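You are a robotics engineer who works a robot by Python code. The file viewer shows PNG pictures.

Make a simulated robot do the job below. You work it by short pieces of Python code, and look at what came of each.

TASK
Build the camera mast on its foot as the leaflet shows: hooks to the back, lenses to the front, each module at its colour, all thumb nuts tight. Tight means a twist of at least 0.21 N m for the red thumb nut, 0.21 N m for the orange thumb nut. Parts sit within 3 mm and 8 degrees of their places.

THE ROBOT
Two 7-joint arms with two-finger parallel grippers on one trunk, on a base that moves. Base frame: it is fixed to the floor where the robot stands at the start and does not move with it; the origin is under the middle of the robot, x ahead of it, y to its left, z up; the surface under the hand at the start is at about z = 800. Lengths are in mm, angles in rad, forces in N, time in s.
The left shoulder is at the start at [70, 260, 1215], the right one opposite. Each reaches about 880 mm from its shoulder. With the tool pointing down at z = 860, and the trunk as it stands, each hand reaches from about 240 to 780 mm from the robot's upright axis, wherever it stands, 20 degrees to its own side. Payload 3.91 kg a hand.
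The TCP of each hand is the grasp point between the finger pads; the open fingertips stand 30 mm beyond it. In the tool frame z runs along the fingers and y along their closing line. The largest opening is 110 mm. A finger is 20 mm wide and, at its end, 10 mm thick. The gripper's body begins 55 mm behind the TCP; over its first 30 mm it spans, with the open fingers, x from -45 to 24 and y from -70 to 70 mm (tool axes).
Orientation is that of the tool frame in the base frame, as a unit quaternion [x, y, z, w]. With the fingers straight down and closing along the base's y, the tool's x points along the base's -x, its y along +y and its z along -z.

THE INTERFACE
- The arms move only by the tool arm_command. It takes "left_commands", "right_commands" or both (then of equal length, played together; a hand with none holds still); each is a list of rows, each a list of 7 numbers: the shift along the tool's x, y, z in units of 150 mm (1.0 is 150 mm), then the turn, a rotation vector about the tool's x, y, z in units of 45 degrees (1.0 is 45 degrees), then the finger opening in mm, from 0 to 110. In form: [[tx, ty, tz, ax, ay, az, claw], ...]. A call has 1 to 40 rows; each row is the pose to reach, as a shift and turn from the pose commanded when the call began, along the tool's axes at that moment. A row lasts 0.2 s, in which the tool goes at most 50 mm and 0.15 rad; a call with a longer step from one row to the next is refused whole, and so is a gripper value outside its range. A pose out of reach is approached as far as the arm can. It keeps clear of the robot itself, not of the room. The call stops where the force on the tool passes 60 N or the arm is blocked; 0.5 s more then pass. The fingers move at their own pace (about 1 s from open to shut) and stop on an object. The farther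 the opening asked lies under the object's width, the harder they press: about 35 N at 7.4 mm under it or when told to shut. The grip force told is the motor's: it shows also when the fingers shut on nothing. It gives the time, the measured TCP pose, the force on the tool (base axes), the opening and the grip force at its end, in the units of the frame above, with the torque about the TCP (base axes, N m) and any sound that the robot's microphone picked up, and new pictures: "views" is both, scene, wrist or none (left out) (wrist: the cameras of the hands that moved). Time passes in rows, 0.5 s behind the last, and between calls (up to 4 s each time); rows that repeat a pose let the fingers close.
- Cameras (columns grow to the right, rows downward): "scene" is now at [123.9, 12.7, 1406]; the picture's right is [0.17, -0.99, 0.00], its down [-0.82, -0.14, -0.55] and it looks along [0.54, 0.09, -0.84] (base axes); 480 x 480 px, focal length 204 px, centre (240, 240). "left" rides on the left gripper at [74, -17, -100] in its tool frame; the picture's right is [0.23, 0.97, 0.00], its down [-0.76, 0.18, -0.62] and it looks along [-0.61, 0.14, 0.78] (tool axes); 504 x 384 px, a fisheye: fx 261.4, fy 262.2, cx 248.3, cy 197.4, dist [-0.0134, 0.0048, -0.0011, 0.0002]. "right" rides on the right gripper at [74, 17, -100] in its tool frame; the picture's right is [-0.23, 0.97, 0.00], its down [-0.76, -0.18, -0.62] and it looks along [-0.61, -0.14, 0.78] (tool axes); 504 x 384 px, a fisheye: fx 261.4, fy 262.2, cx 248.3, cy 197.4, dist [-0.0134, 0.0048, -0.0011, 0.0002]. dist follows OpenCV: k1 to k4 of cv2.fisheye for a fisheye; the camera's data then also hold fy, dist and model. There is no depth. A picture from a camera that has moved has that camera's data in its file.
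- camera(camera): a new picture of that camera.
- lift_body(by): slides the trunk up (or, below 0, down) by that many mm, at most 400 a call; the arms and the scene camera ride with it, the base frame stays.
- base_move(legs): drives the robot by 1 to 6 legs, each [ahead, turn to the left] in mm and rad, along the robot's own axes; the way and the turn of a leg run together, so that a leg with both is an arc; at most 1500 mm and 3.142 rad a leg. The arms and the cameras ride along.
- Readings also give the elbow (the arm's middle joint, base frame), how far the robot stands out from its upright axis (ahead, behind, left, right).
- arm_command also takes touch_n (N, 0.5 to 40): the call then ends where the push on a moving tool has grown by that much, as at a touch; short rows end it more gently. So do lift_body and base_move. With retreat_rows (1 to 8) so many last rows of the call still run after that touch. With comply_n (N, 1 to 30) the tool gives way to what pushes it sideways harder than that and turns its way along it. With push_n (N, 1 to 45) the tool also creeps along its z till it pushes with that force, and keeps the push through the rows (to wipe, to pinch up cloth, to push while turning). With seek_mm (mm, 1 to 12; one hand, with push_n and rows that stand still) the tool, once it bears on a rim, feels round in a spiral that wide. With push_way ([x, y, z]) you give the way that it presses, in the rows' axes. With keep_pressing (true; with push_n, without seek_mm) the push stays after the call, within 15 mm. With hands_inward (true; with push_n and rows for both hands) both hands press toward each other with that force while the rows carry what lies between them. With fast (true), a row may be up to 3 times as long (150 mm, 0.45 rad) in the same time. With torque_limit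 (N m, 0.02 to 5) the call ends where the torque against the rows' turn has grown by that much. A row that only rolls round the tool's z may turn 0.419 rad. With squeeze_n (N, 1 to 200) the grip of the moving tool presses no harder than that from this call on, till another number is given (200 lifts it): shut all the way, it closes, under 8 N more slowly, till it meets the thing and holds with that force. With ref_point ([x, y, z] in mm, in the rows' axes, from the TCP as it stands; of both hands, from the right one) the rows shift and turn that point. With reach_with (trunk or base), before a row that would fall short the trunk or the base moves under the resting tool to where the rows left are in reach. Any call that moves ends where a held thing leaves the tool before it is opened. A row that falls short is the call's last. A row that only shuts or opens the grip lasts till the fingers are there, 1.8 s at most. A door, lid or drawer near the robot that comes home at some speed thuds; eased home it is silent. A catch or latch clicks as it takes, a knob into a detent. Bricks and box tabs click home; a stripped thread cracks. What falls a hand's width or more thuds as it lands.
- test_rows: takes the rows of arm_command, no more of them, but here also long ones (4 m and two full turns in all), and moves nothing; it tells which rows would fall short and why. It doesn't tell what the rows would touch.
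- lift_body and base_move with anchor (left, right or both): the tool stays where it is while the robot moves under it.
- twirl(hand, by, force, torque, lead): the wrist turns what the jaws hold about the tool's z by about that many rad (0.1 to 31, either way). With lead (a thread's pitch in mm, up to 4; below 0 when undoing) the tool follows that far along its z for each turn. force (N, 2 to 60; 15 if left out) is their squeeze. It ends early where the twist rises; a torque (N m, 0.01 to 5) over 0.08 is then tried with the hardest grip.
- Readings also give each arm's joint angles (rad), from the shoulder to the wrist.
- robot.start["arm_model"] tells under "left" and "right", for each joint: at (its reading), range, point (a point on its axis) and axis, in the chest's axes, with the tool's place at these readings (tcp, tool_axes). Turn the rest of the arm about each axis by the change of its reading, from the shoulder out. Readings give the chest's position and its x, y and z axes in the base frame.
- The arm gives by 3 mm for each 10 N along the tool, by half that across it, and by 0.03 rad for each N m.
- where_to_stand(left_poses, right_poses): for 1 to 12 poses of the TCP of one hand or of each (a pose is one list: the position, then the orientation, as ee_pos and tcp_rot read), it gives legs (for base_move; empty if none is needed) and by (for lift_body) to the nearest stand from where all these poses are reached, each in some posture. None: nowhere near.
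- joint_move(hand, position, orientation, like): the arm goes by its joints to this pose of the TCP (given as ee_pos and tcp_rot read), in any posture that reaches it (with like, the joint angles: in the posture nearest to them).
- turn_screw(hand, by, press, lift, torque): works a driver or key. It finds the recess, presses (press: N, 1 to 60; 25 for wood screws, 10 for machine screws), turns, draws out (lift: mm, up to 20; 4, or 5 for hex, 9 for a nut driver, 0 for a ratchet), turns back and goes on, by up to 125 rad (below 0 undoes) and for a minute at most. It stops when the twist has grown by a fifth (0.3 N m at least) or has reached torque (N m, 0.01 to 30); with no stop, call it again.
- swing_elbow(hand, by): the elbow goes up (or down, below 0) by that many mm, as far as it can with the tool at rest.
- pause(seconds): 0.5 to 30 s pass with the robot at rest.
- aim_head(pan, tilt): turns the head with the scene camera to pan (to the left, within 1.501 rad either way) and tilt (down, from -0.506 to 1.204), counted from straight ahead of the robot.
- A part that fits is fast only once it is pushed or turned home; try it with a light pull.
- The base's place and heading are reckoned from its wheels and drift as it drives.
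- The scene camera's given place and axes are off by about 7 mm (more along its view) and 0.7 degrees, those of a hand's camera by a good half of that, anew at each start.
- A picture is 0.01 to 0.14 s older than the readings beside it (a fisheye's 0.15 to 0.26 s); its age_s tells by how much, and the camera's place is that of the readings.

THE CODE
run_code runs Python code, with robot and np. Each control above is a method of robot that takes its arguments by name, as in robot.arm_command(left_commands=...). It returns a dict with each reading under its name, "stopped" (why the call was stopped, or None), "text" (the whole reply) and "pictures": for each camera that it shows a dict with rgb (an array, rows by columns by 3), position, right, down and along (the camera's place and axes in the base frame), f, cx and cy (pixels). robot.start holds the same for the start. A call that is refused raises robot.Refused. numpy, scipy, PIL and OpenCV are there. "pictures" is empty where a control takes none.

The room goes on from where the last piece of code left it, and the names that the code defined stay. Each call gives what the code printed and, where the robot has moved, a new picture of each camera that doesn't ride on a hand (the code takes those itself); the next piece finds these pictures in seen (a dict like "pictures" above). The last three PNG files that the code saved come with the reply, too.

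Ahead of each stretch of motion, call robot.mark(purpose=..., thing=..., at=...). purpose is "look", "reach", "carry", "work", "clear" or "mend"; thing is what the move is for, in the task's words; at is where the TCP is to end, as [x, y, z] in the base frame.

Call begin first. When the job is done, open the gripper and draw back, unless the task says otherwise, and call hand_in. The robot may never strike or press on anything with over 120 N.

Request:
begin()

```text
The code runs in /workdir/runs/start0.
t: 0.0
left_ee_pos: [541.4, 329.6, 1280.7]
left_tcp_rot: [0.0, 1.0, 0.0, 0.0]
left_contact_force: [0.2, 0.1, 0.4]
left_torque: [-0.01, -0.01, -0.01]
left_finger_gap: 110.0
left_finger_force: 0.0
left_joint angles: [2.555, 0.347, -2.485, 1.319, -1.459, 0.97, 2.154]
left_elbow: [292.1, 370.5, 1502.1]
right_ee_pos: [298.1, -107.8, 1256.5]
right_tcp_rot: [0.001, 1.0, 0.0, 0.0]
right_contact_force: [-0.1, -0.5, -0.1]
right_torque: [-0.01, 0.02, -0.02]
right_finger_gap: 110.2
right_finger_force: 0.0
right_joint angles: [2.475, 0.37, -1.419, 2.239, -1.295, 0.939, -2.63]
right_elbow: [289.3, -368.7, 1502.5]
trunk travel left (down, up): [-725.0, 215.0]
robot x, y, heading: [0.2, 0.3, 0.003]
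stands out: [593.0, 284.0, 453.0, 436.0]
chest position: [0.2, -0.1, 1215.8]
chest axes: [[1.0, 0.0, -0.0002], [0.0, 1.0, -0.0001], [0.0002, 0.0001, 1.0]]
head pan, tilt: [0.169, 0.99]
at 0 s; pictures: scene
```

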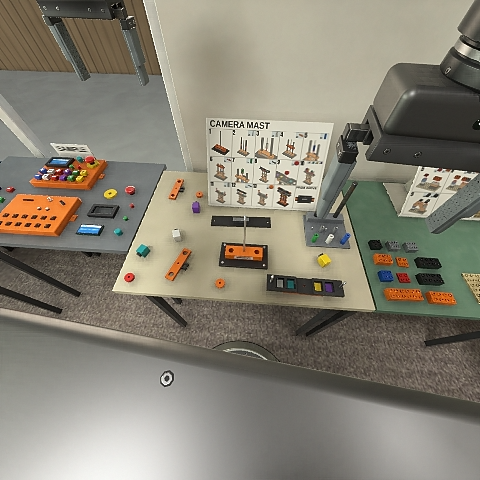

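```python
from PIL import Image
import cv2, json
print(robot.start.keys())
P={}
for c in ['scene','left','right']:
    r=robot.camera(camera=c)
    p=r['pictures'][c]; P[c]=p
    print(c,{k:v for k,v in p.items() if k!='rgb'})
    Image.fromarray(p['rgb']).resize((p['rgb'].shape[1]*2,p['rgb'].shape[0]*2),Image.LANCZOS).save(f'{c}.png')
print(robot.start['arm_model'])
print(robot.start['text'])
```

```text
dict_keys(['stopped', 'text', 't', 'left_ee_pos', 'left_tcp_rot', 'left_contact_force', 'left_torque', 'left_finger_gap', 'left_finger_force', 'left_joint angles', 'left_elbow', 'right_ee_pos', 'right_tcp_rot', 'right_contact_force', 'right_torque', 'right_finger_gap', 'right_finger_force', 'right_joint angles', 'right_elbow', 'trunk travel left (down, up)', 'robot x, y, heading', 'stands out', 'chest position', 'chest axes', 'head pan, tilt', 'pictures', 'arm_model'])
scene {'position': array([ 123.9,   12.7, 1406. ]), 'right': array([ 0.1688, -0.9856,  0.    ]), 'down': array([-0.8242, -0.1412, -0.5484]), 'along': array([ 0.5405,  0.0926, -0.8362]), 'f': 204.3, 'cx': 240.0, 'cy': 240.0, 'age_s': 0.098}
left {'position': array([ 466.2,  314.2, 1381.6]), 'right': array([-0.2273,  0.9739, -0.0014]), 'down': array([0.7605, 0.1784, 0.6243]), 'along': array([ 0.6083,  0.1408, -0.7811]), 'f': 261.4, 'cx': 248.3, 'cy': 197.4, 'fy': 262.2, 'dist': array([-0.0134,  0.0048, -0.0011,  0.0002]), 'model': 'fisheye', 'age_s': 0.211}
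right {'position': array([ 223.3,  -91.5, 1355.6]), 'right': array([2.292e-01, 9.734e-01, 8.000e-04]), 'down': array([ 0.7609, -0.1797,  0.6236]), 'along': array([ 0.6071, -0.1424, -0.7818]), 'f': 261.4, 'cx': 248.3, 'cy': 197.4, 'fy': 262.2, 'dist': array([-0.0134,  0.0048, -0.0011,  0.0002]), 'model': 'fisheye', 'age_s': 0.171}
{'left': {'at': [2.55603, 0.34802, -2.48622, 1.32017, -1.45997, 0.96988, 2.15321], 'range': [[-1.15192, 2.96706], [-0.40143, 2.56563], [-2.56563, 2.56563], [0.03491, 2.51327], [-1.46608, 1.46608], [-2.00713, 2.00713], [-3.00197, 3.00197]], 'point': [[69.8, 187.7, 0.1], [69.8, 260.1, 0.1], [128.8, 298.8, 89.0], [290.4, 371.3, 288.4], [504.4, 276.8, 299.5], [539.5, 330.2, 255.6], [539.5, 330.2, 200.6]], 'axis': [[0.0, -1.0, -0.0001], [-0.8334, 0.0, 0.5526], [-0.5195, -0.3409, -0.7835], [0.3586, 0.7453, -0.5621], [-0.3108, -0.4724, -0.8247], [-0.8351, 0.55, -0.0003], [-0.0002, 0.0003, 1.0]], 'slides': [False, False, False, False, False, False, False], 'tcp': [539.6, 330.1, 65.6], 'tool_axes': [[-1.0, 0.0001, -0.0002], [0.0001, 1.0, -0.0003], [0.0002, -0.0003, -1.0]]}, 'right': {'at': [2.4754, 0.36966, -1.41843, 2.23838, -1.29434, 0.93881, -2.63021], 'range': [[-1.15192, 2.96706], [-0.40143, 2.56563], [-2.56563, 2.56563], [0.03491, 2.51327], [-1.46608, 1.46608], [-2.00713, 2.00713], [-3.00197, 3.00197]], 'point': [[69.8, -187.9, 0.1], [69.8, -260.2, 0.1], [135.2, -301.2, 83.3], [291.0, -368.4, 289.1], [242.6, -139.6, 277.1], [297.2, -109.0, 231.4], [297.3, -108.9, 176.4]], 'axis': [[0.0, -1.0, -0.0001], [0.7863, 0.0, -0.6178], [0.5761, -0.3614, 0.7332], [-0.8111, -0.1415, 0.5676], [0.5151, 0.2868, 0.8077], [-0.488, 0.8728, 0.0013], [0.0005, 0.0018, -1.0]], 'slides': [False, False, False, False, False, False, False], 'tcp': [297.4, -108.6, 41.4], 'tool_axes':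 [[-1.0, 0.0016, -0.0005], [0.0016, 1.0, 0.0018], [0.0005, 0.0018, -1.0]]}}
t: 0.0
left_ee_pos: [541.4, 329.6, 1280.7]
left_tcp_rot: [0.0, 1.0, 0.0, 0.0]
left_contact_force: [0.2, 0.1, 0.4]
left_torque: [-0.01, -0.01, -0.01]
left_finger_gap: 110.0
left_finger_force: 0.0
left_joint angles: [2.555, 0.347, -2.485, 1.319, -1.459, 0.97, 2.154]
left_elbow: [292.1, 370.5, 1502.1]
right_ee_pos: [298.1, -107.8, 1256.5]
right_tcp_rot: [0.001, 1.0, 0.0, 0.0]
right_contact_force: [-0.1, -0.5, -0.1]
right_torque: [-0.01, 0.02, -0.02]
right_finger_gap: 110.2
right_finger_force: 0.0
right_joint angles: [2.475, 0.37, -1.419, 2.239, -1.295, 0.939, -2.63]
right_elbow: [289.3, -368.7, 1502.5]
trunk travel left (down, up): [-725.0, 215.0]
robot x, y, heading: [0.2, 0.3, 0.003]
stands out: [593.0, 284.0, 453.0, 436.0]
chest position: [0.2, -0.1, 1215.8]
chest axes: [[1.0, 0.0, -0.0002], [0.0, 1.0, -0.0001], [0.0002, 0.0001, 1.0]]
head pan, tilt: [0.169, 0.99]
at 0 s; pictures: scene.png, left.png, right.png
```

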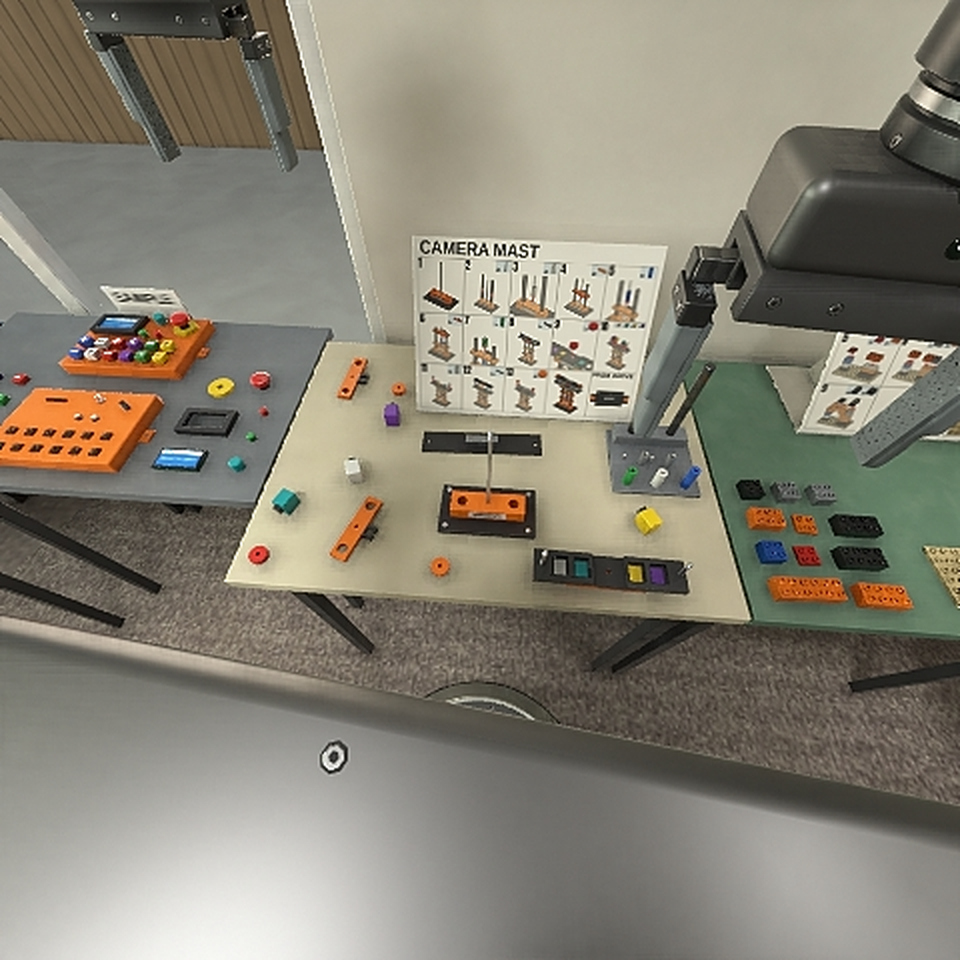

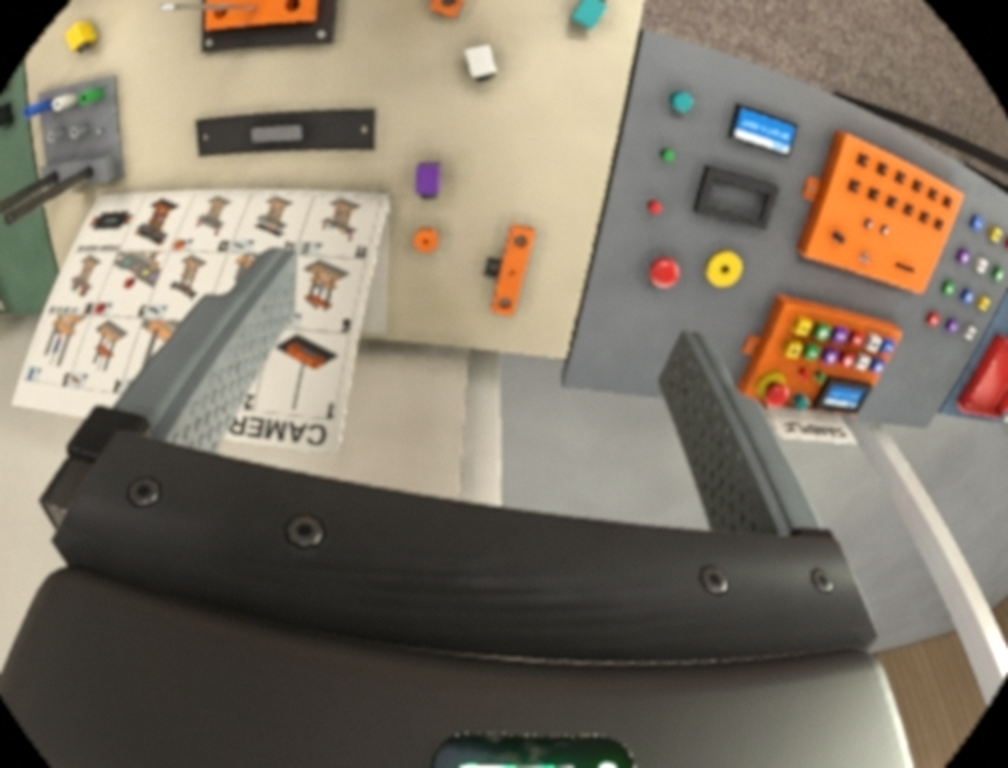

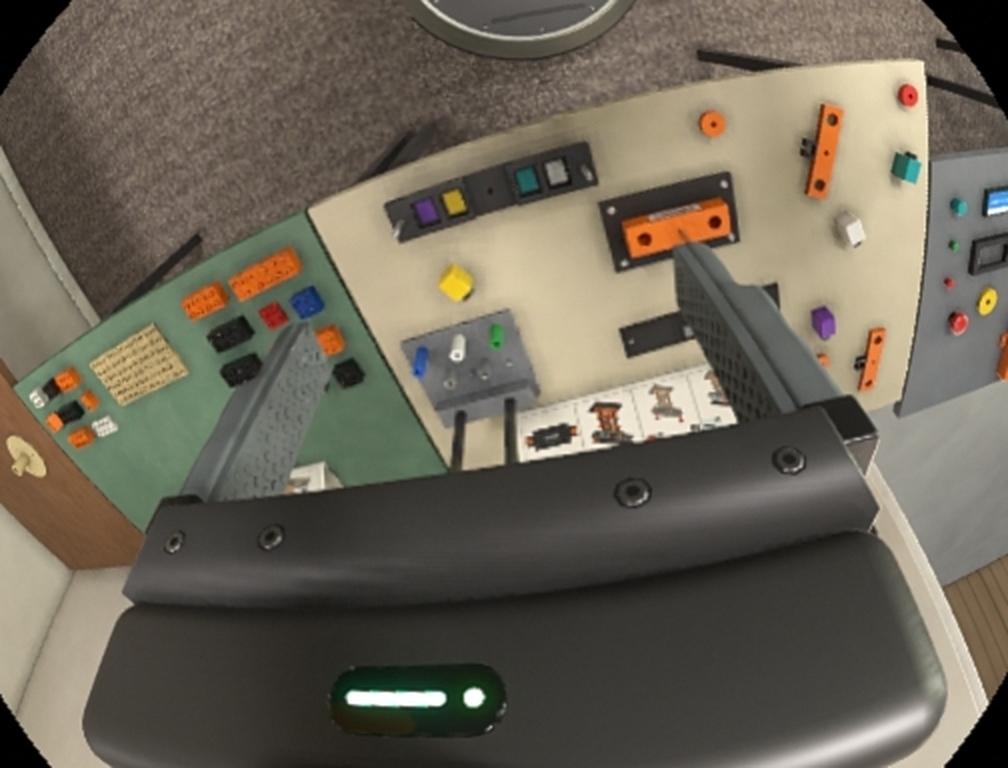

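```python
from scipy.spatial.transform import Rotation as Rot
np.set_printoptions(precision=1,suppress=True,linewidth=160)
def ray(p,u,v):
    if p.get('model')=='fisheye':
        x=(u-p['cx'])/p['f']; y=(v-p['cy'])/p['fy']; td=np.hypot(x,y); k=p['dist']; t=td
        for _ in range(20):
            t=td/(1+k[0]*t**2+k[1]*t**4+k[2]*t**6+k[3]*t**8)
        s=np.sin(t)/max(td,1e-9)
        d=np.array([x*s,y*s,np.cos(t)])
    else:
        d=np.array([(u-p['cx'])/p['f'],(v-p['cy'])/p['f'],1.]); d/=np.linalg.norm(d)
    return d[0]*np.array(p['right'])+d[1]*np.array(p['down'])+d[2]*np.array(p['along'])
def bp(p,u,v,z):
    d=ray(p,u,v); o=np.array(p['position']); return o+d*(z-o[2])/d[2]
def proj(p,X):
    X=np.asarray(X,float)-np.array(p['position'])
    x=X@np.array(p['right']); y=X@np.array(p['down']); z=X@np.array(p['along'])
    if p.get('model')=='fisheye':
        r=np.hypot(x,y); t=np.arctan2(r,z); k=p['dist']
        td=t*(1+k[0]*t**2+k[1]*t**4+k[2]*t**6+k[3]*t**8)
        s=td/np.maximum(r,1e-9)
        return np.stack([p['cx']+p['f']*x*s,p['cy']+p['fy']*y*s],-1)
    return np.stack([p['cx']+p['f']*x/z,p['cy']+p['f']*y/z],-1)
def tri(obs):
    A=np.zeros((3,3)); b=np.zeros(3)
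    for p,u,v in obs:
        d=ray(p,u,v); M=np.eye(3)-np.outer(d,d); A+=M; b+=M@np.array(p['position'])
    X=np.linalg.solve(A,b)
    return X,[np.round(proj(p,X)-[u,v],1) for p,u,v in obs]
def crop(p,u0,v0,u1,v1,s,name,rot=False):
    im=Image.fromarray(p['rgb']).crop((u0,v0,u1,v1)).resize(((u1-u0)*s,(v1-v0)*s),Image.BICUBIC)
    if rot: im=im.rotate(180)
    im.save(name)
def plane(p,O,ex,ey,w,h,res):
    # image of plane: O top-left, ex right, ey down; res px/mm
    a=(np.arange(int(w*res))+.5)/res; b=(np.arange(int(h*res))+.5)/res
    A,B=np.meshgrid(a,b)
    X=np.array(O,float)+A[...,None]*np.array(ex,float)+B[...,None]*np.array(ey,float)
    uv=proj(p,X).astype(np.float32)
    return cv2.remap(p['rgb'],uv[...,0],uv[...,1],cv2.INTER_CUBIC)
def ortho(p,x0,x1,y0,y1,z,res,name=None,grid=50):
    im=plane(p,[x1,y1,z],[0,-1,0],[-1,0,0],y1-y0,x1-x0,res).copy()
    if grid:
        for x in np.arange(np.ceil(x0/grid)*grid,x1,grid):
            r=int((x1-x)*res); cv2.line(im,(0,r),(12,r),(255,0,255),1); cv2.putText(im,str(int(x)),(14,r+4),0,0.4,(255,0,255),1)
            for y in np.arange(np.ceil(y0/grid)*grid,y1,grid):
                c=int((y1-y)*res); cv2.drawMarker(im,(c,r),(255,0,255),cv2.MARKER_CROSS,5,1)
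        for y in np.arange(np.ceil(y0/grid)*grid,y1,grid):
            c=int((y1-y)*res); cv2.line(im,(c,0),(c,12),(255,0,255),1); cv2.putText(im,str(int(y)),(c-12,24),0,0.4,(255,0,255),1)
    if name: Image.fromarray(im).save(name)
    return im
P0=dict(P)
crop(P['scene'],200,110,345,220,8,'a.png')
ortho(P['scene'],300,850,-400,500,800,1.3,'b.png')
ortho(P['right'],300,850,-400,500,800,1.3,'c.png')
for n,o in dict(red=[(P['scene'],129.5,277),(P['right'],454,47.5)],orange=[(P['scene'],220,283),(P['right'],356,62)],yellow=[(P['scene'],324,260),(P['right'],228,141)]).items():
    print(n,tri(o))
```

```text
red (array([309.1, 383.5, 827.3]), [array([0.1, 0.1]), array([0.1, 0.1])])
orange (array([338.7, 110.4, 824.2]), [array([-0.1, -0.2]), array([-0.2, -0.2])])
yellow (array([ 455. , -190.8,  850.4]), [array([-0.1, -0.2]), array([-0.2, -0.2])])
at 0 s; pictures: a.png, b.png, c.png
```

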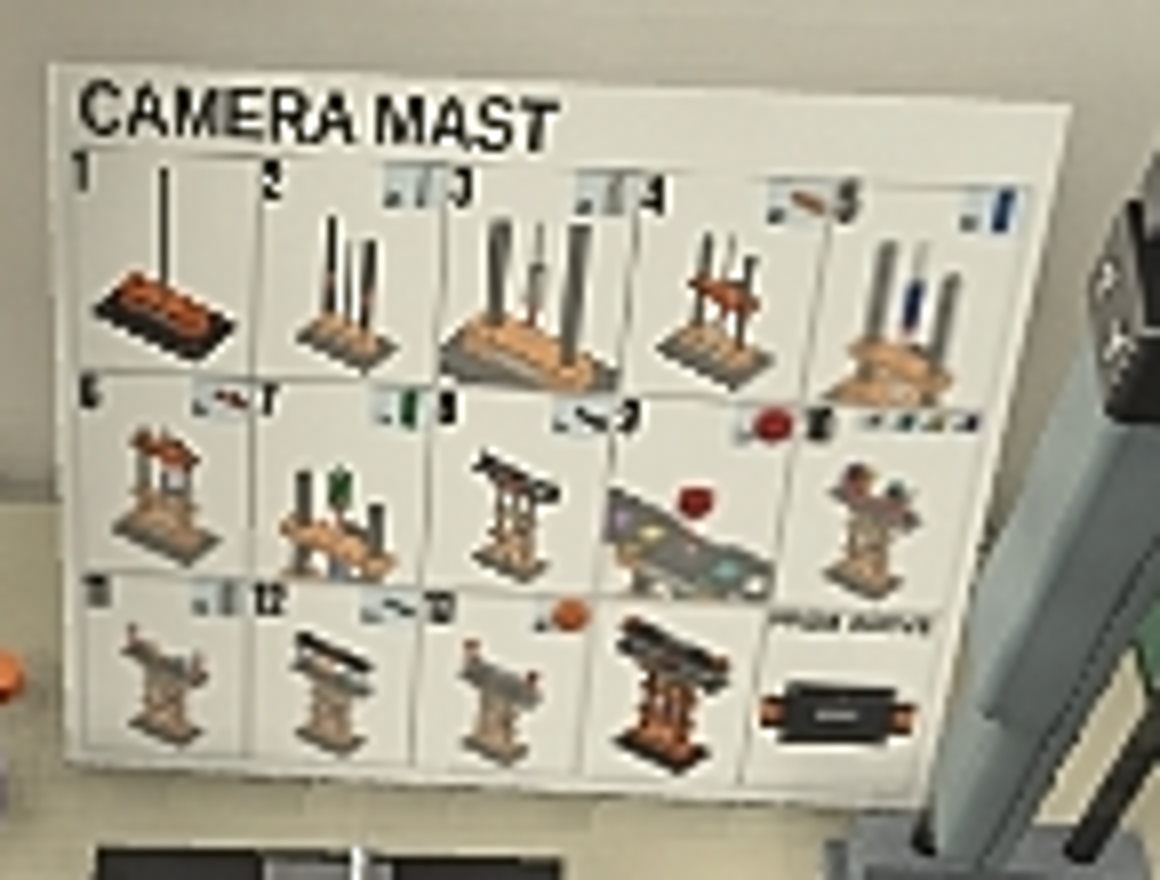

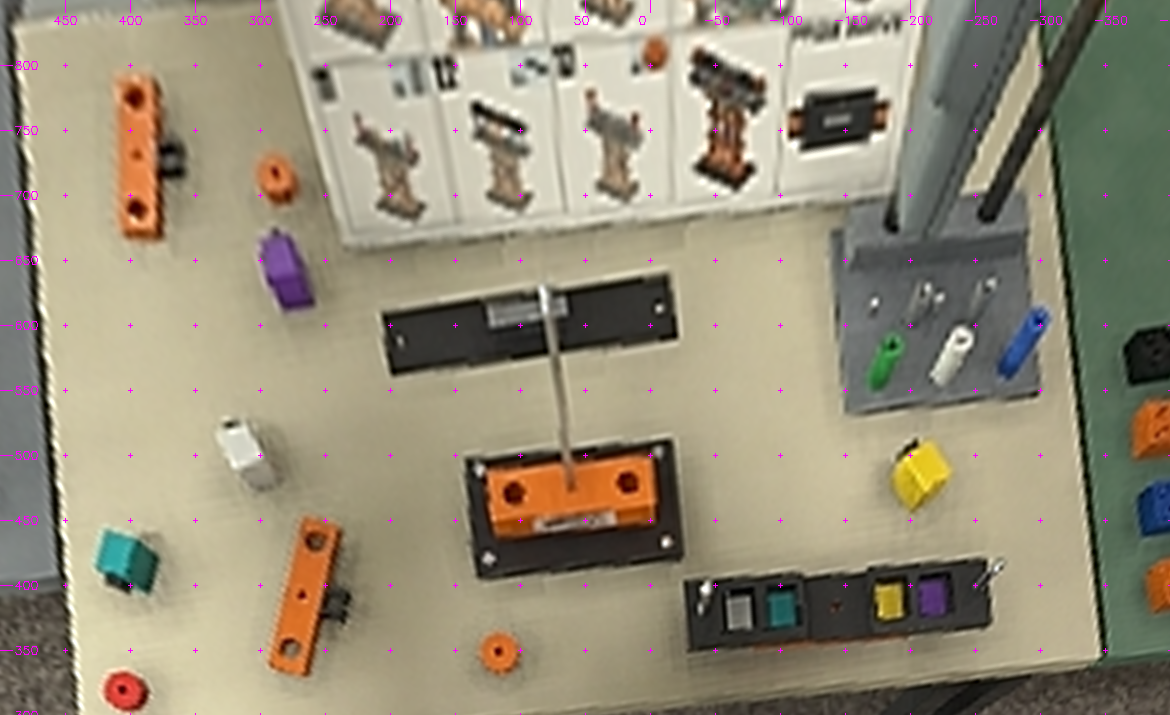

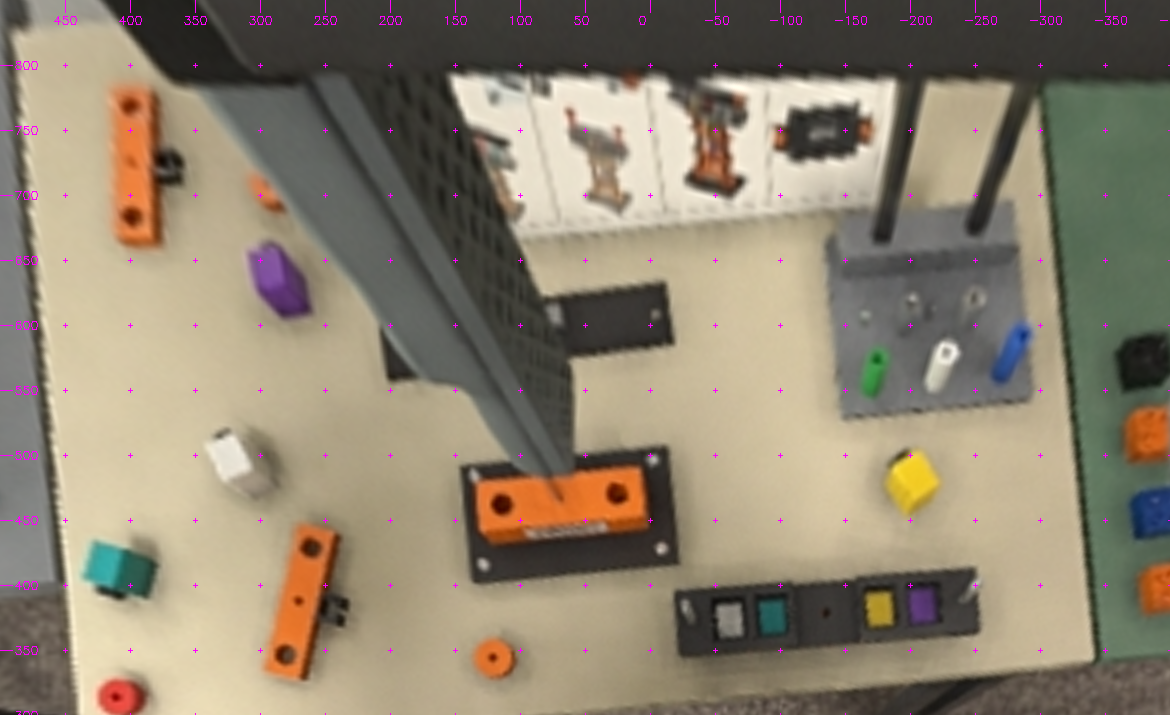

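```python
S,L,R_=P0['scene'],P0['left'],P0['right']
for n,o in dict(TL=[(S,206.5,118),(L,170.5,226)],TR=[(S,333.5,123.5),(L,7,201)],BL=[(S,208,205.5),(L,195,98)],BR=[(S,315,211),(L,47,97)],
   rodtop=[(S,245,216),(L,82,3.5)],tubetop=[(S,355,182),(L,3,108)],rodbase=[(S,244.5,250.5),(R_,343,119)],
   tabFL=[(S,112.5,290.5),(R_,462,30.5)],tabFR=[(S,375,310),(R_,154,104)],purple=[(S,196,207),(R_,412,161),(L,214,90)],
   ).items():
    print(n,tri(o))
crop(S,290,170,370,280,10,'a.png')
crop(R_,180,80,400,240,5,'b.png',True)
crop(S,110,165,280,300,6,'c.png')
```

```text
TL (array([ 822.6,  248.7, 1051.5]), [array([-0.2,  0.2]), array([-0.4,  0.4])])
TR (array([ 856.2, -175.1, 1056.5]), [array([ 0.5, -0.9]), array([ 0.6, -0.9])])
BL (array([662.7, 234.1, 795.1]), [array([ 0.4, -0.4]), array([ 0.7, -0.6])])
BR (array([ 694.3, -186.4,  810.3]), [array([ 0.8, -0.9]), array([ 1.1, -1.2])])
rodtop (array([ 457. ,   57. , 1005.2]), [array([-0.,  0.]), array([-0.1,  0. ])])
tubetop (array([ 686.1, -255.5,  948.3]), [array([-4.1,  4.1]), array([-4.7,  4.4])])
rodbase (array([443. ,  54.6, 865.2]), [array([-0.4, -1.5]), array([-1.3, -2. ])])
tabFL (array([264. , 418.8, 820.2]), [array([-0. , -0.2]), array([-0.2, -0.3])])
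tabFR (array([ 334.9, -330.1,  824.8]), [array([-0.7, -0.5]), array([-0.9, -0.3])])
purple (array([628.3, 275.1, 813.4]), [array([-0.7,  0.1]), array([-1. ,  1.6]), array([ 0.6, -1.3])])
at 0 s; pictures: a.png, b.png, c.png
```

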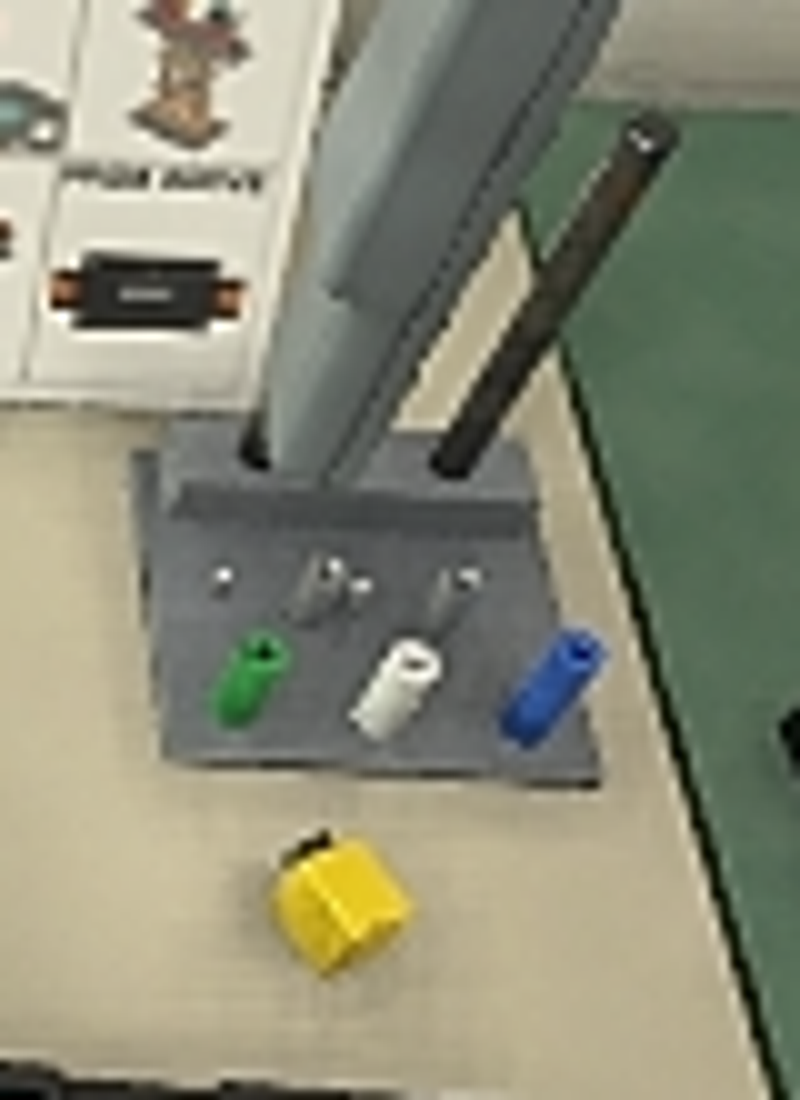

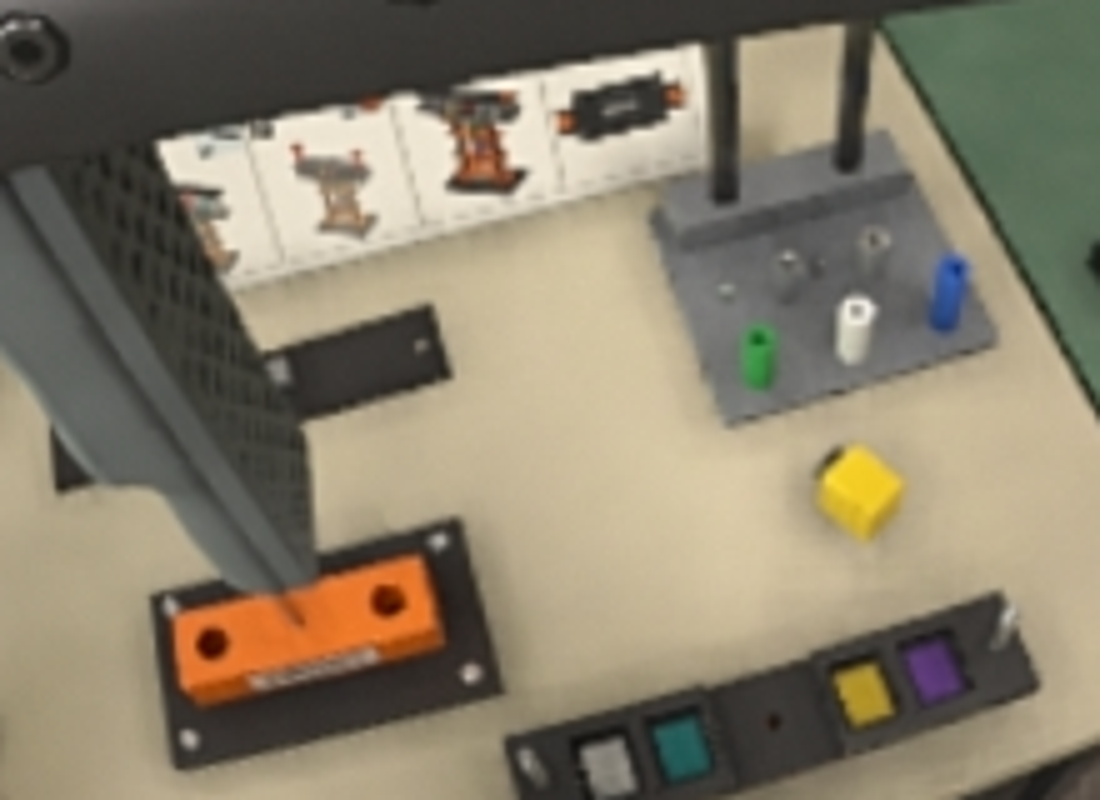

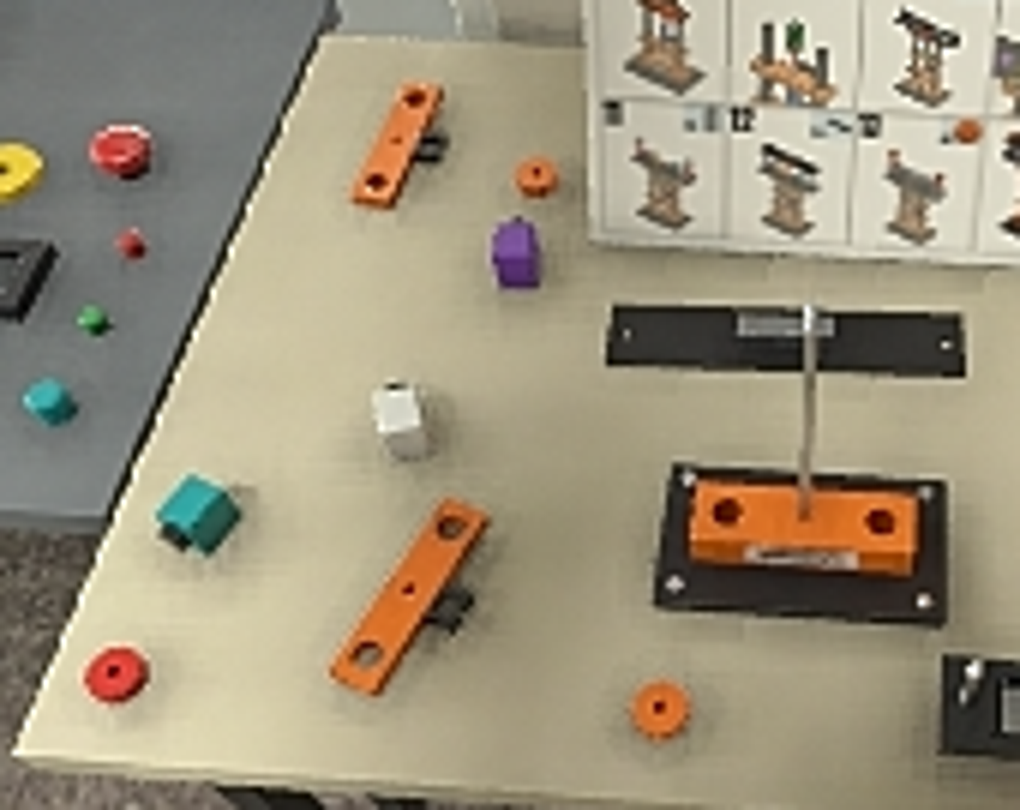

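```python
from scipy.spatial.transform import Slerp
from scipy.optimize import least_squares
ST={'last':robot.start}
LOG=[]   # all hand pictures with the tool pose
def upd(r):
    if 'left_ee_pos' in r: ST['last']=r
    return r
def pose(h,r=None):
    r=r or ST['last']; return np.array(r[h+'_ee_pos'],float),Rot.from_quat(r[h+'_tcp_rot'])
def gap(h): return ST['last'][h+'_finger_gap']
R0=Rot.from_quat([0,1,0,0])
def ori(yaw=0,pitch=0,roll=0):
    # degrees; pitch>0: fingers point ahead (of the yawed hand); roll about tool z
    return Rot.from_euler('z',yaw,degrees=True)*Rot.from_euler('y',-pitch,degrees=True)*R0*Rot.from_euler('z',roll,degrees=True)
GR={'left':110.,'right':110.}
def path(p0,q0,g0,wps,v=40.,w=0.12,blend=25.,nmin=2,ease=True):
    ps=[p0]+[np.array(x[0],float) for x in wps]
    qs=[q0]
    for x in wps: qs.append(x[1] if len(x)>1 and x[1] is not None else qs[-1])
    gs=[g0]
    for x in wps: gs.append(x[2] if len(x)>2 and x[2] is not None else gs[-1])
    T=[0]
    for i in range(len(wps)):
        vv=wps[i][3] if len(wps[i])>3 else v
        T.append(T[-1]+max(np.linalg.norm(ps[i+1]-ps[i])/vv,(qs[i].inv()*qs[i+1]).magnitude()/w,1e-3))
    T=np.array(T); tot=T[-1]
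    n=max(nmin,int(np.ceil(tot+(2 if ease else 0))))
    if ease and n>3:
        sp=np.ones(n); sp[0]=sp[-1]=0.35
        if n>5: sp[1]=sp[-2]=0.7
    else: sp=np.ones(n)
    t=np.cumsum(sp)/sp.sum()*tot
    t=np.minimum(t,tot)
    sl=Slerp(T,Rot.concatenate(qs)); ps=np.array(ps)
    f=lambda tt: np.array([np.interp(tt,T,ps[:,k]) for k in range(3)])
    out=[]
    for ti in t:
        b=min(blend/v,ti,tot-ti)
        pp=np.mean([f(ti+d) for d in np.linspace(-b,b,7)],0)
        out.append((pp,sl(ti),float(np.interp(ti,T,gs))))
    return out
def torows(p0,q0,pl):
    return [[*map(float,q0.inv().apply(p-p0)/150),*map(float,(q0.inv()*q).as_rotvec()/(np.pi/4)),float(np.clip(g,0,110))] for p,q,g in pl]
def rep(r,hs):
    for h in hs:
        p,q=pose(h,r)
        print(h,'t',r['t'],'pos',p,'z',np.round(q.apply([0,0,1]),3).tolist(),'y',np.round(q.apply([0,1,0]),3).tolist(),'F',r[h+'_contact_force'],'T',r[h+'_torque'],'gap',r[h+'_finger_gap'],'gf',r[h+'_finger_force'])
    if r['stopped']: print('STOPPED',r['stopped'])
    for l in r['text'].split('\n'):
        if not any(l.startswith(k) for k in ['t:','left_','right_','trunk travel','robot x','stands out','chest ','head pan']): print('  |',l)
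def snap(h,name=None,s=2):
    p=robot.camera(camera=h)['pictures'][h]
    if h!='scene':
        p['tp'],p['tq']=pose(h); p['gap']=gap(h)
    p['hand']=h; p['id']=len(LOG); LOG.append(p)
    if name: Image.fromarray(p['rgb']).resize((p['rgb'].shape[1]*s,p['rgb'].shape[0]*s),Image.BICUBIC).save(name)
    return p
def go(h,wps,test=False,hold=0,v=40.,w=0.12,blend=25.,nmin=2,ease=True,**kw):
    p0,q0=pose(h)
    pl=path(p0,q0,GR[h],wps,v,w,blend,nmin,ease); pl+=[pl[-1]]*hold
    rows=torows(p0,q0,pl)
    if test:
        r=robot.test_rows(**{h+'_commands':rows}); print(len(rows),r['text']); return r
    r=upd(robot.arm_command(**{h+'_commands':rows},**kw)); GR[h]=pl[-1][2]; rep(r,[h]); return r
CAMT={}
for h in ['left','right']:
    tp,tq=pose(h,robot.start); p=P0[h]; p['tp'],p['tq'],p['hand'],p['gap'],p['id']=tp,tq,h,110,len(LOG); LOG.append(p)
    CAMT[h]=(tq.inv().apply(p['position']-tp),tq.inv().apply(np.array([p['right'],p['down'],p['along']])))
    print(h,CAMT[h][0],np.round(CAMT[h][1],3).tolist())
P0['scene']['hand']='scene'; P0['scene']['id']=len(LOG); LOG.append(P0['scene'])
def vcam(h,tp,tq):
    p=dict(P0[h]); p['position']=np.array(tp)+tq.apply(CAMT[h][0]); p['right'],p['down'],p['along']=tq.apply(CAMT[h][1]); return p
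LF=np.array([[822,248,1052],[856,-175,1054],[694,-186,802],[662,234,802]],float)
ims=[]
for cp,yaw,pit in [((520,0,1130),0,38),((560,0,1100),8,38),((520,-20,1120),14,42),((590,20,1080),10,35)]:
    q=ori(yaw,pit); tp=np.array(cp)-q.apply(CAMT['right'][0]); c=vcam('right',tp,q)
    im=P0['right']['rgb'].copy()
    pts=np.concatenate([np.linspace(LF[i],LF[(i+1)%4],10) for i in range(4)])
    cv2.polylines(im,[proj(c,pts).astype(np.int32)],True,(255,0,255),1); ims.append(im); print(tp)
    go('right',[(tp,q)],test=True)
Image.fromarray(np.vstack([np.hstack(ims[:2]),np.hstack(ims[2:])])).save('a.png')
```

```text
left [  75.2  -15.4 -100.9] [[0.227, 0.974, 0.001], [-0.76, 0.178, -0.624], [-0.608, 0.141, 0.781]]
right [ 74.8  16.2 -99.1] [[-0.227, 0.974, -0.001], [-0.761, -0.178, -0.624], [-0.607, -0.141, 0.782]]
[ 640.   -16.2 1098. ]
12 every row is in reach
[ 681.1    0.7 1068. ]
14 right hand would fall short: row 13, 14 (row 13: joint 3, 7 at its end (1 is at the shoulder); short by 19.0 mm and 0.035 rad; another posture of the arm reaches the last pose; with reach_with the robot looks for a place from which the rows are in reach)
[ 642.2   -6.2 1096.4]
12 right hand would fall short: row 11, 12 (row 11: joint 3, 7 at its end (1 is at the shoulder); short by 19.0 mm and 0.035 rad; another posture of the arm reaches the last pose; with reach_with the robot looks for a place from which the rows are in reach)
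[ 709.2   24.6 1041.7]
15 right hand would fall short: row 12, 13, 14, 15 (row 12: joint 3, 7 at its end (1 is at the shoulder); short by 13.0 mm and 0.017 rad; another posture of the arm reaches the last pose; with reach_with the robot looks for a place from which the rows are in reach)
at 0 s; pictures: scene, a.png
```

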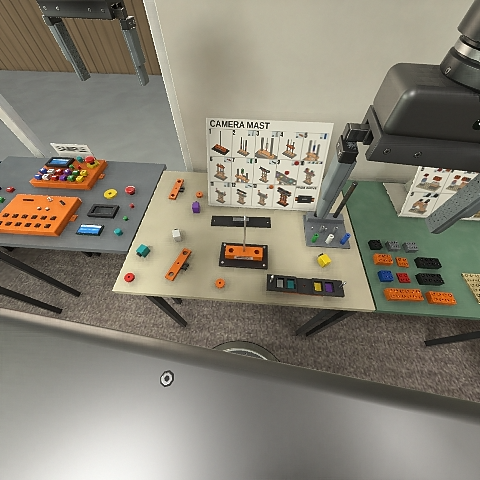

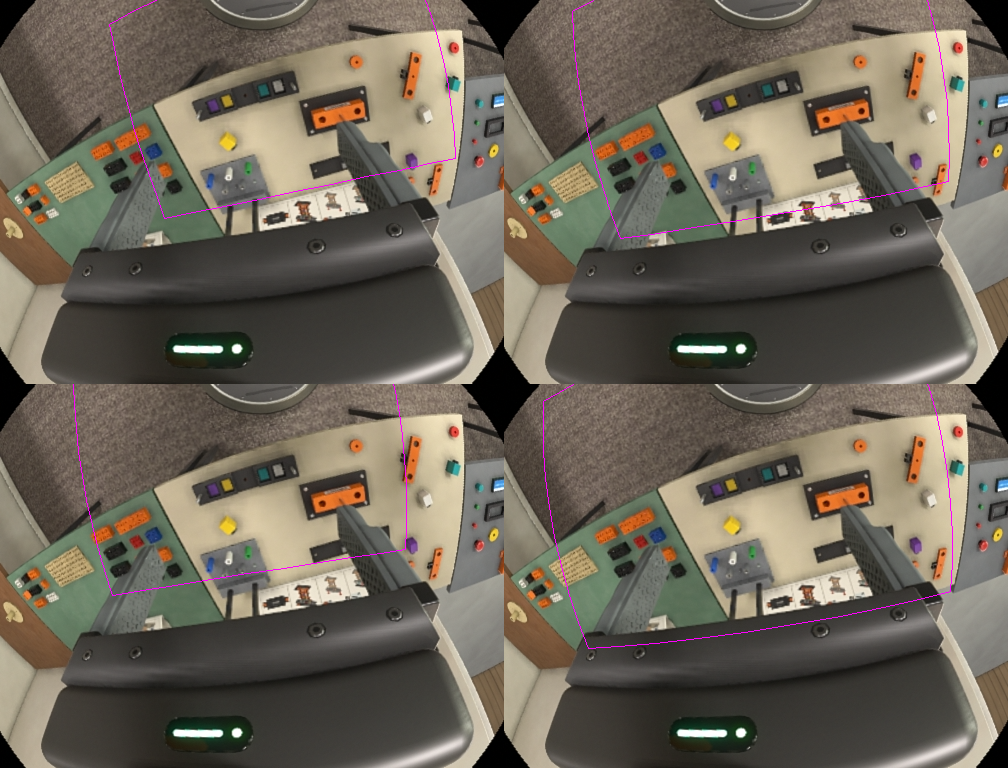

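```python
def campose(h,cp,q): return np.array(cp,float)-q.apply(CAMT[h][0])
q1=ori(0,14); t1=campose('right',(400,-35,1215),q1)
q2=ori(0,31); t2=campose('right',(545,10,1115),q2)
go('right',[(t1,q1),(t2,q2)],test=True)
robot.mark(purpose='look',thing='leaflet',at=t2.tolist())
go('right',[(t1,q1)])
A1=snap('right','a.png')
go('right',[(t2,q2)])
A2=snap('right','b.png')
ex=(LF[1]-LF[0]); W=np.linalg.norm(ex); ex/=W; ey=LF[3]-LF[0]; H=np.linalg.norm(ey); ey/=H
Image.fromarray(plane(A2,LF[0]-15*ex-15*ey,ex,ey,W+30,H+30,3)).save('c.png')
```

```text
13 every row is in reach
right t 2.1 pos [ 497.6  -49.4 1137.4] z [0.238, -0.0, -0.971] y [0.002, 1.0, 0.0] F [0.1, -0.8, -0.5] T [0.01, -0.04, -0.02] gap 110.2 gf 0.0
  | right joints allow a turn about the tool's z of: [5.934, 0.0]
right t 3.9 pos [ 658.2   -8.7 1070.6] z [0.518, 0.0, -0.855] y [0.0, 1.0, 0.0] F [-0.4, 1.4, -0.1] T [0.0, -0.02, 0.01] gap 110.2 gf 0.1
  | right joints allow a turn about the tool's z of: [6.283, 0.0]
at 4 s; pictures: scene, a.png, b.png, c.png
```

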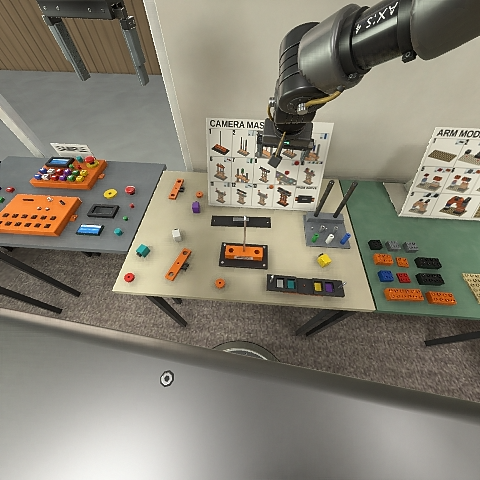

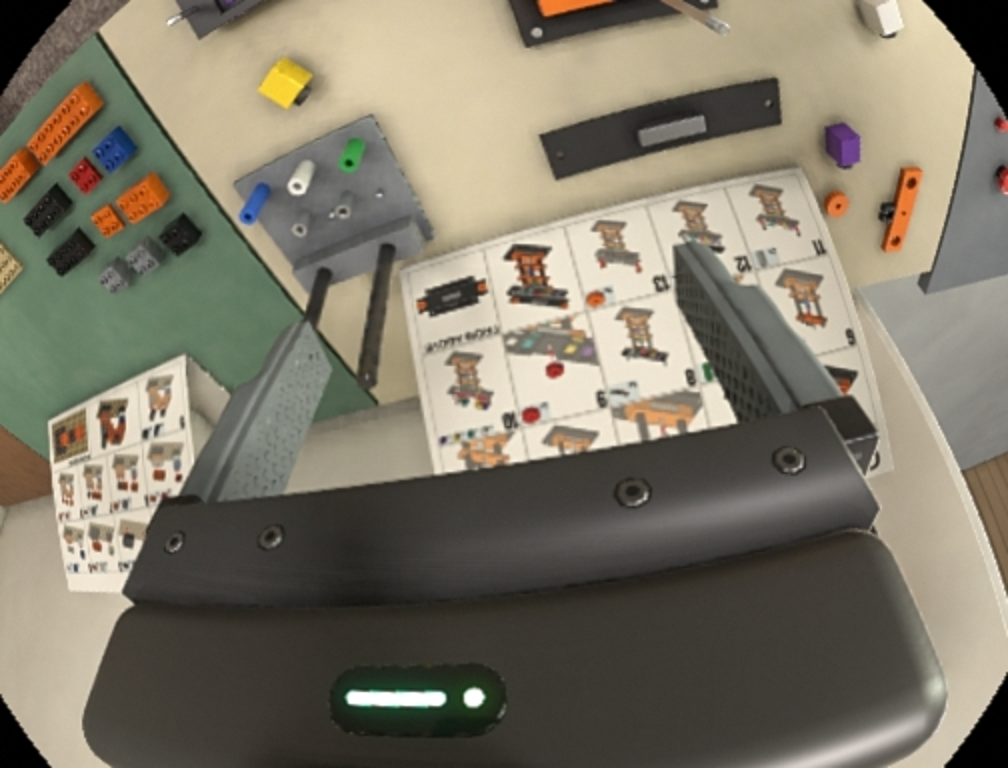

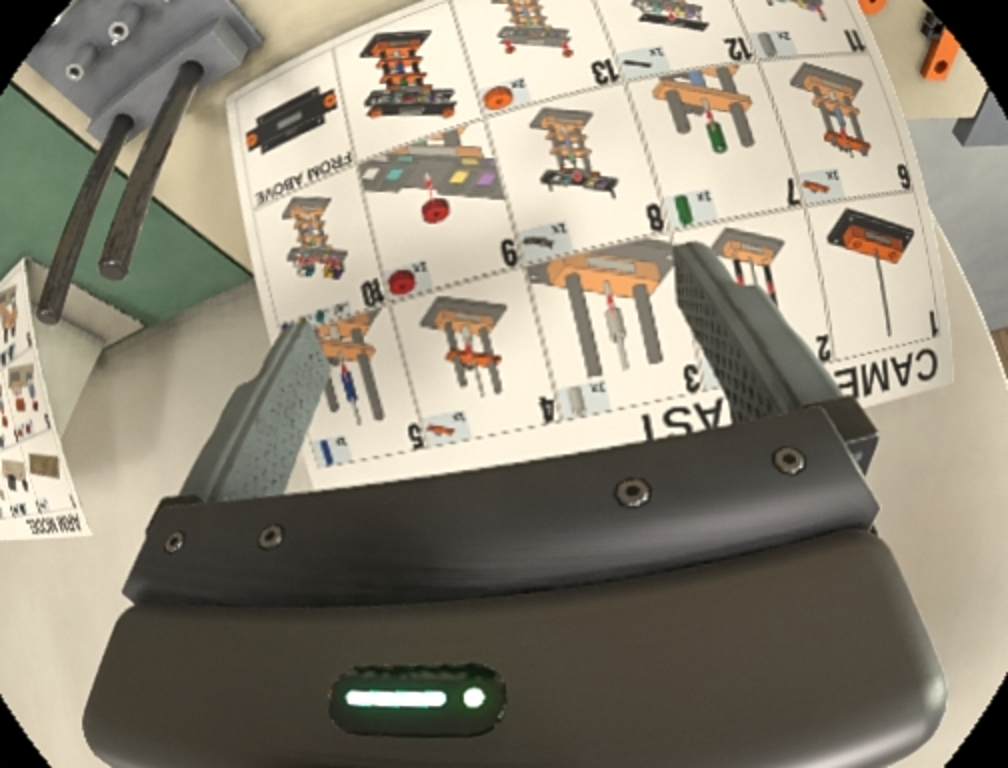

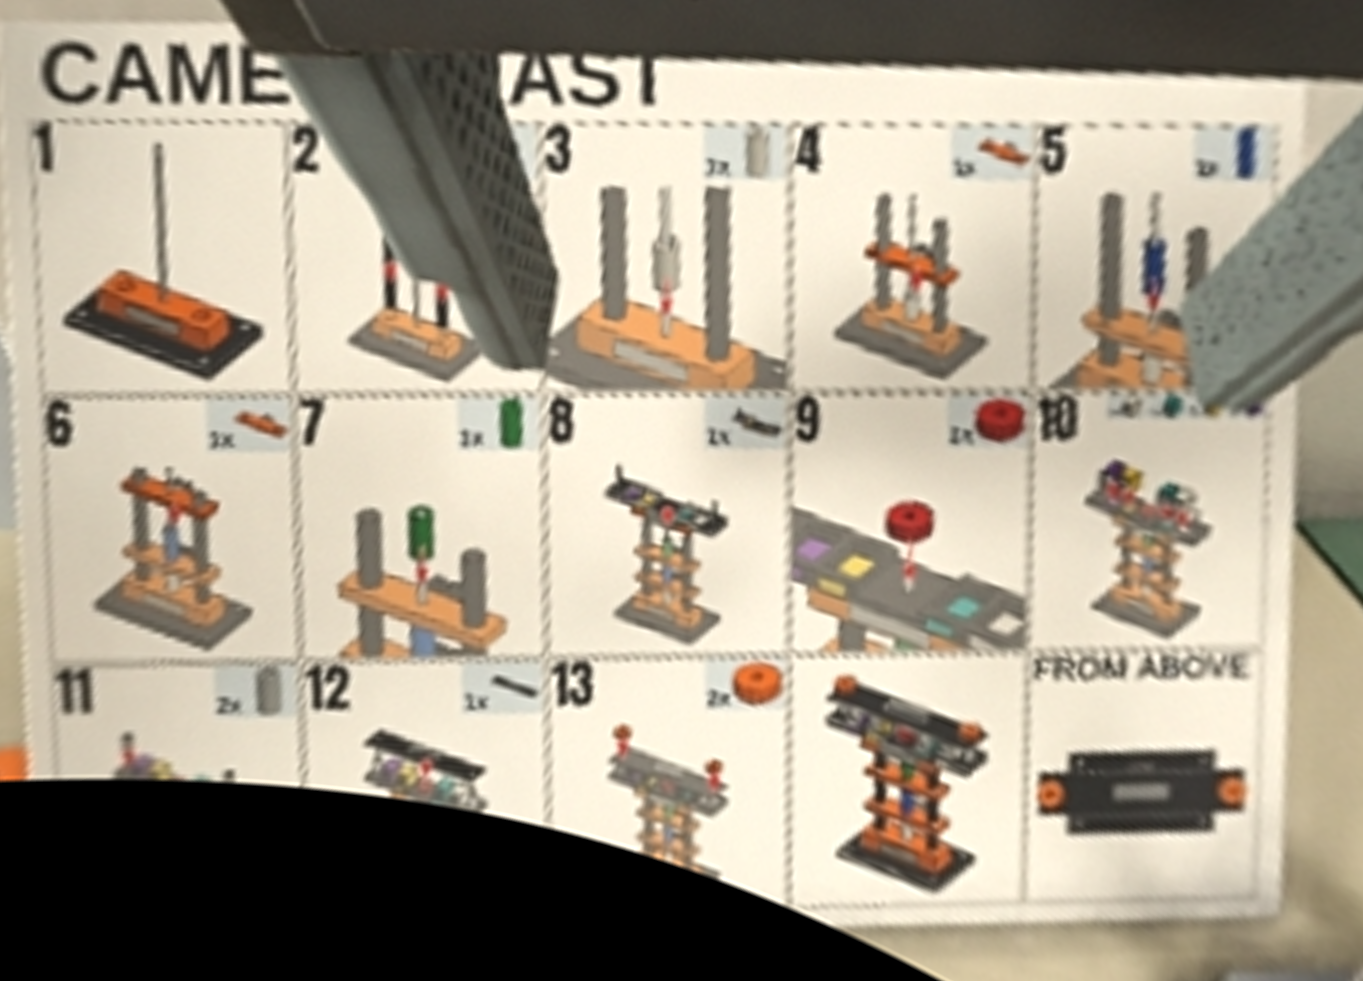

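```python
def snapavg(h,n=4):
    p=snap(h); acc=p['rgb'].astype(np.float32)
    for i in range(n-1): acc+=robot.camera(camera=h)['pictures'][h]['rgb']
    p['rgb']=np.clip(acc/n+.5,0,255).astype(np.uint8); return p
A3=snapavg('right',6)
def lf(p,x0,y0,w,h,res): return plane(p,LF[0]+x0*ex+y0*ey,ex,ey,w,h,res)
Image.fromarray(lf(A3,160,110,255,100,5.5)).save('a.png')
Image.fromarray(lf(A3,160,200,255,100,5.5)).save('b.png')
Image.fromarray(lf(A1,-10,190,440,110,3.3)).save('c.png')
print(A3['position'],A2['position'])
```

```text
[ 543.     7.6 1118.5] [ 543.     7.6 1118.5]
at 4 s; pictures: a.png, b.png, c.png
```

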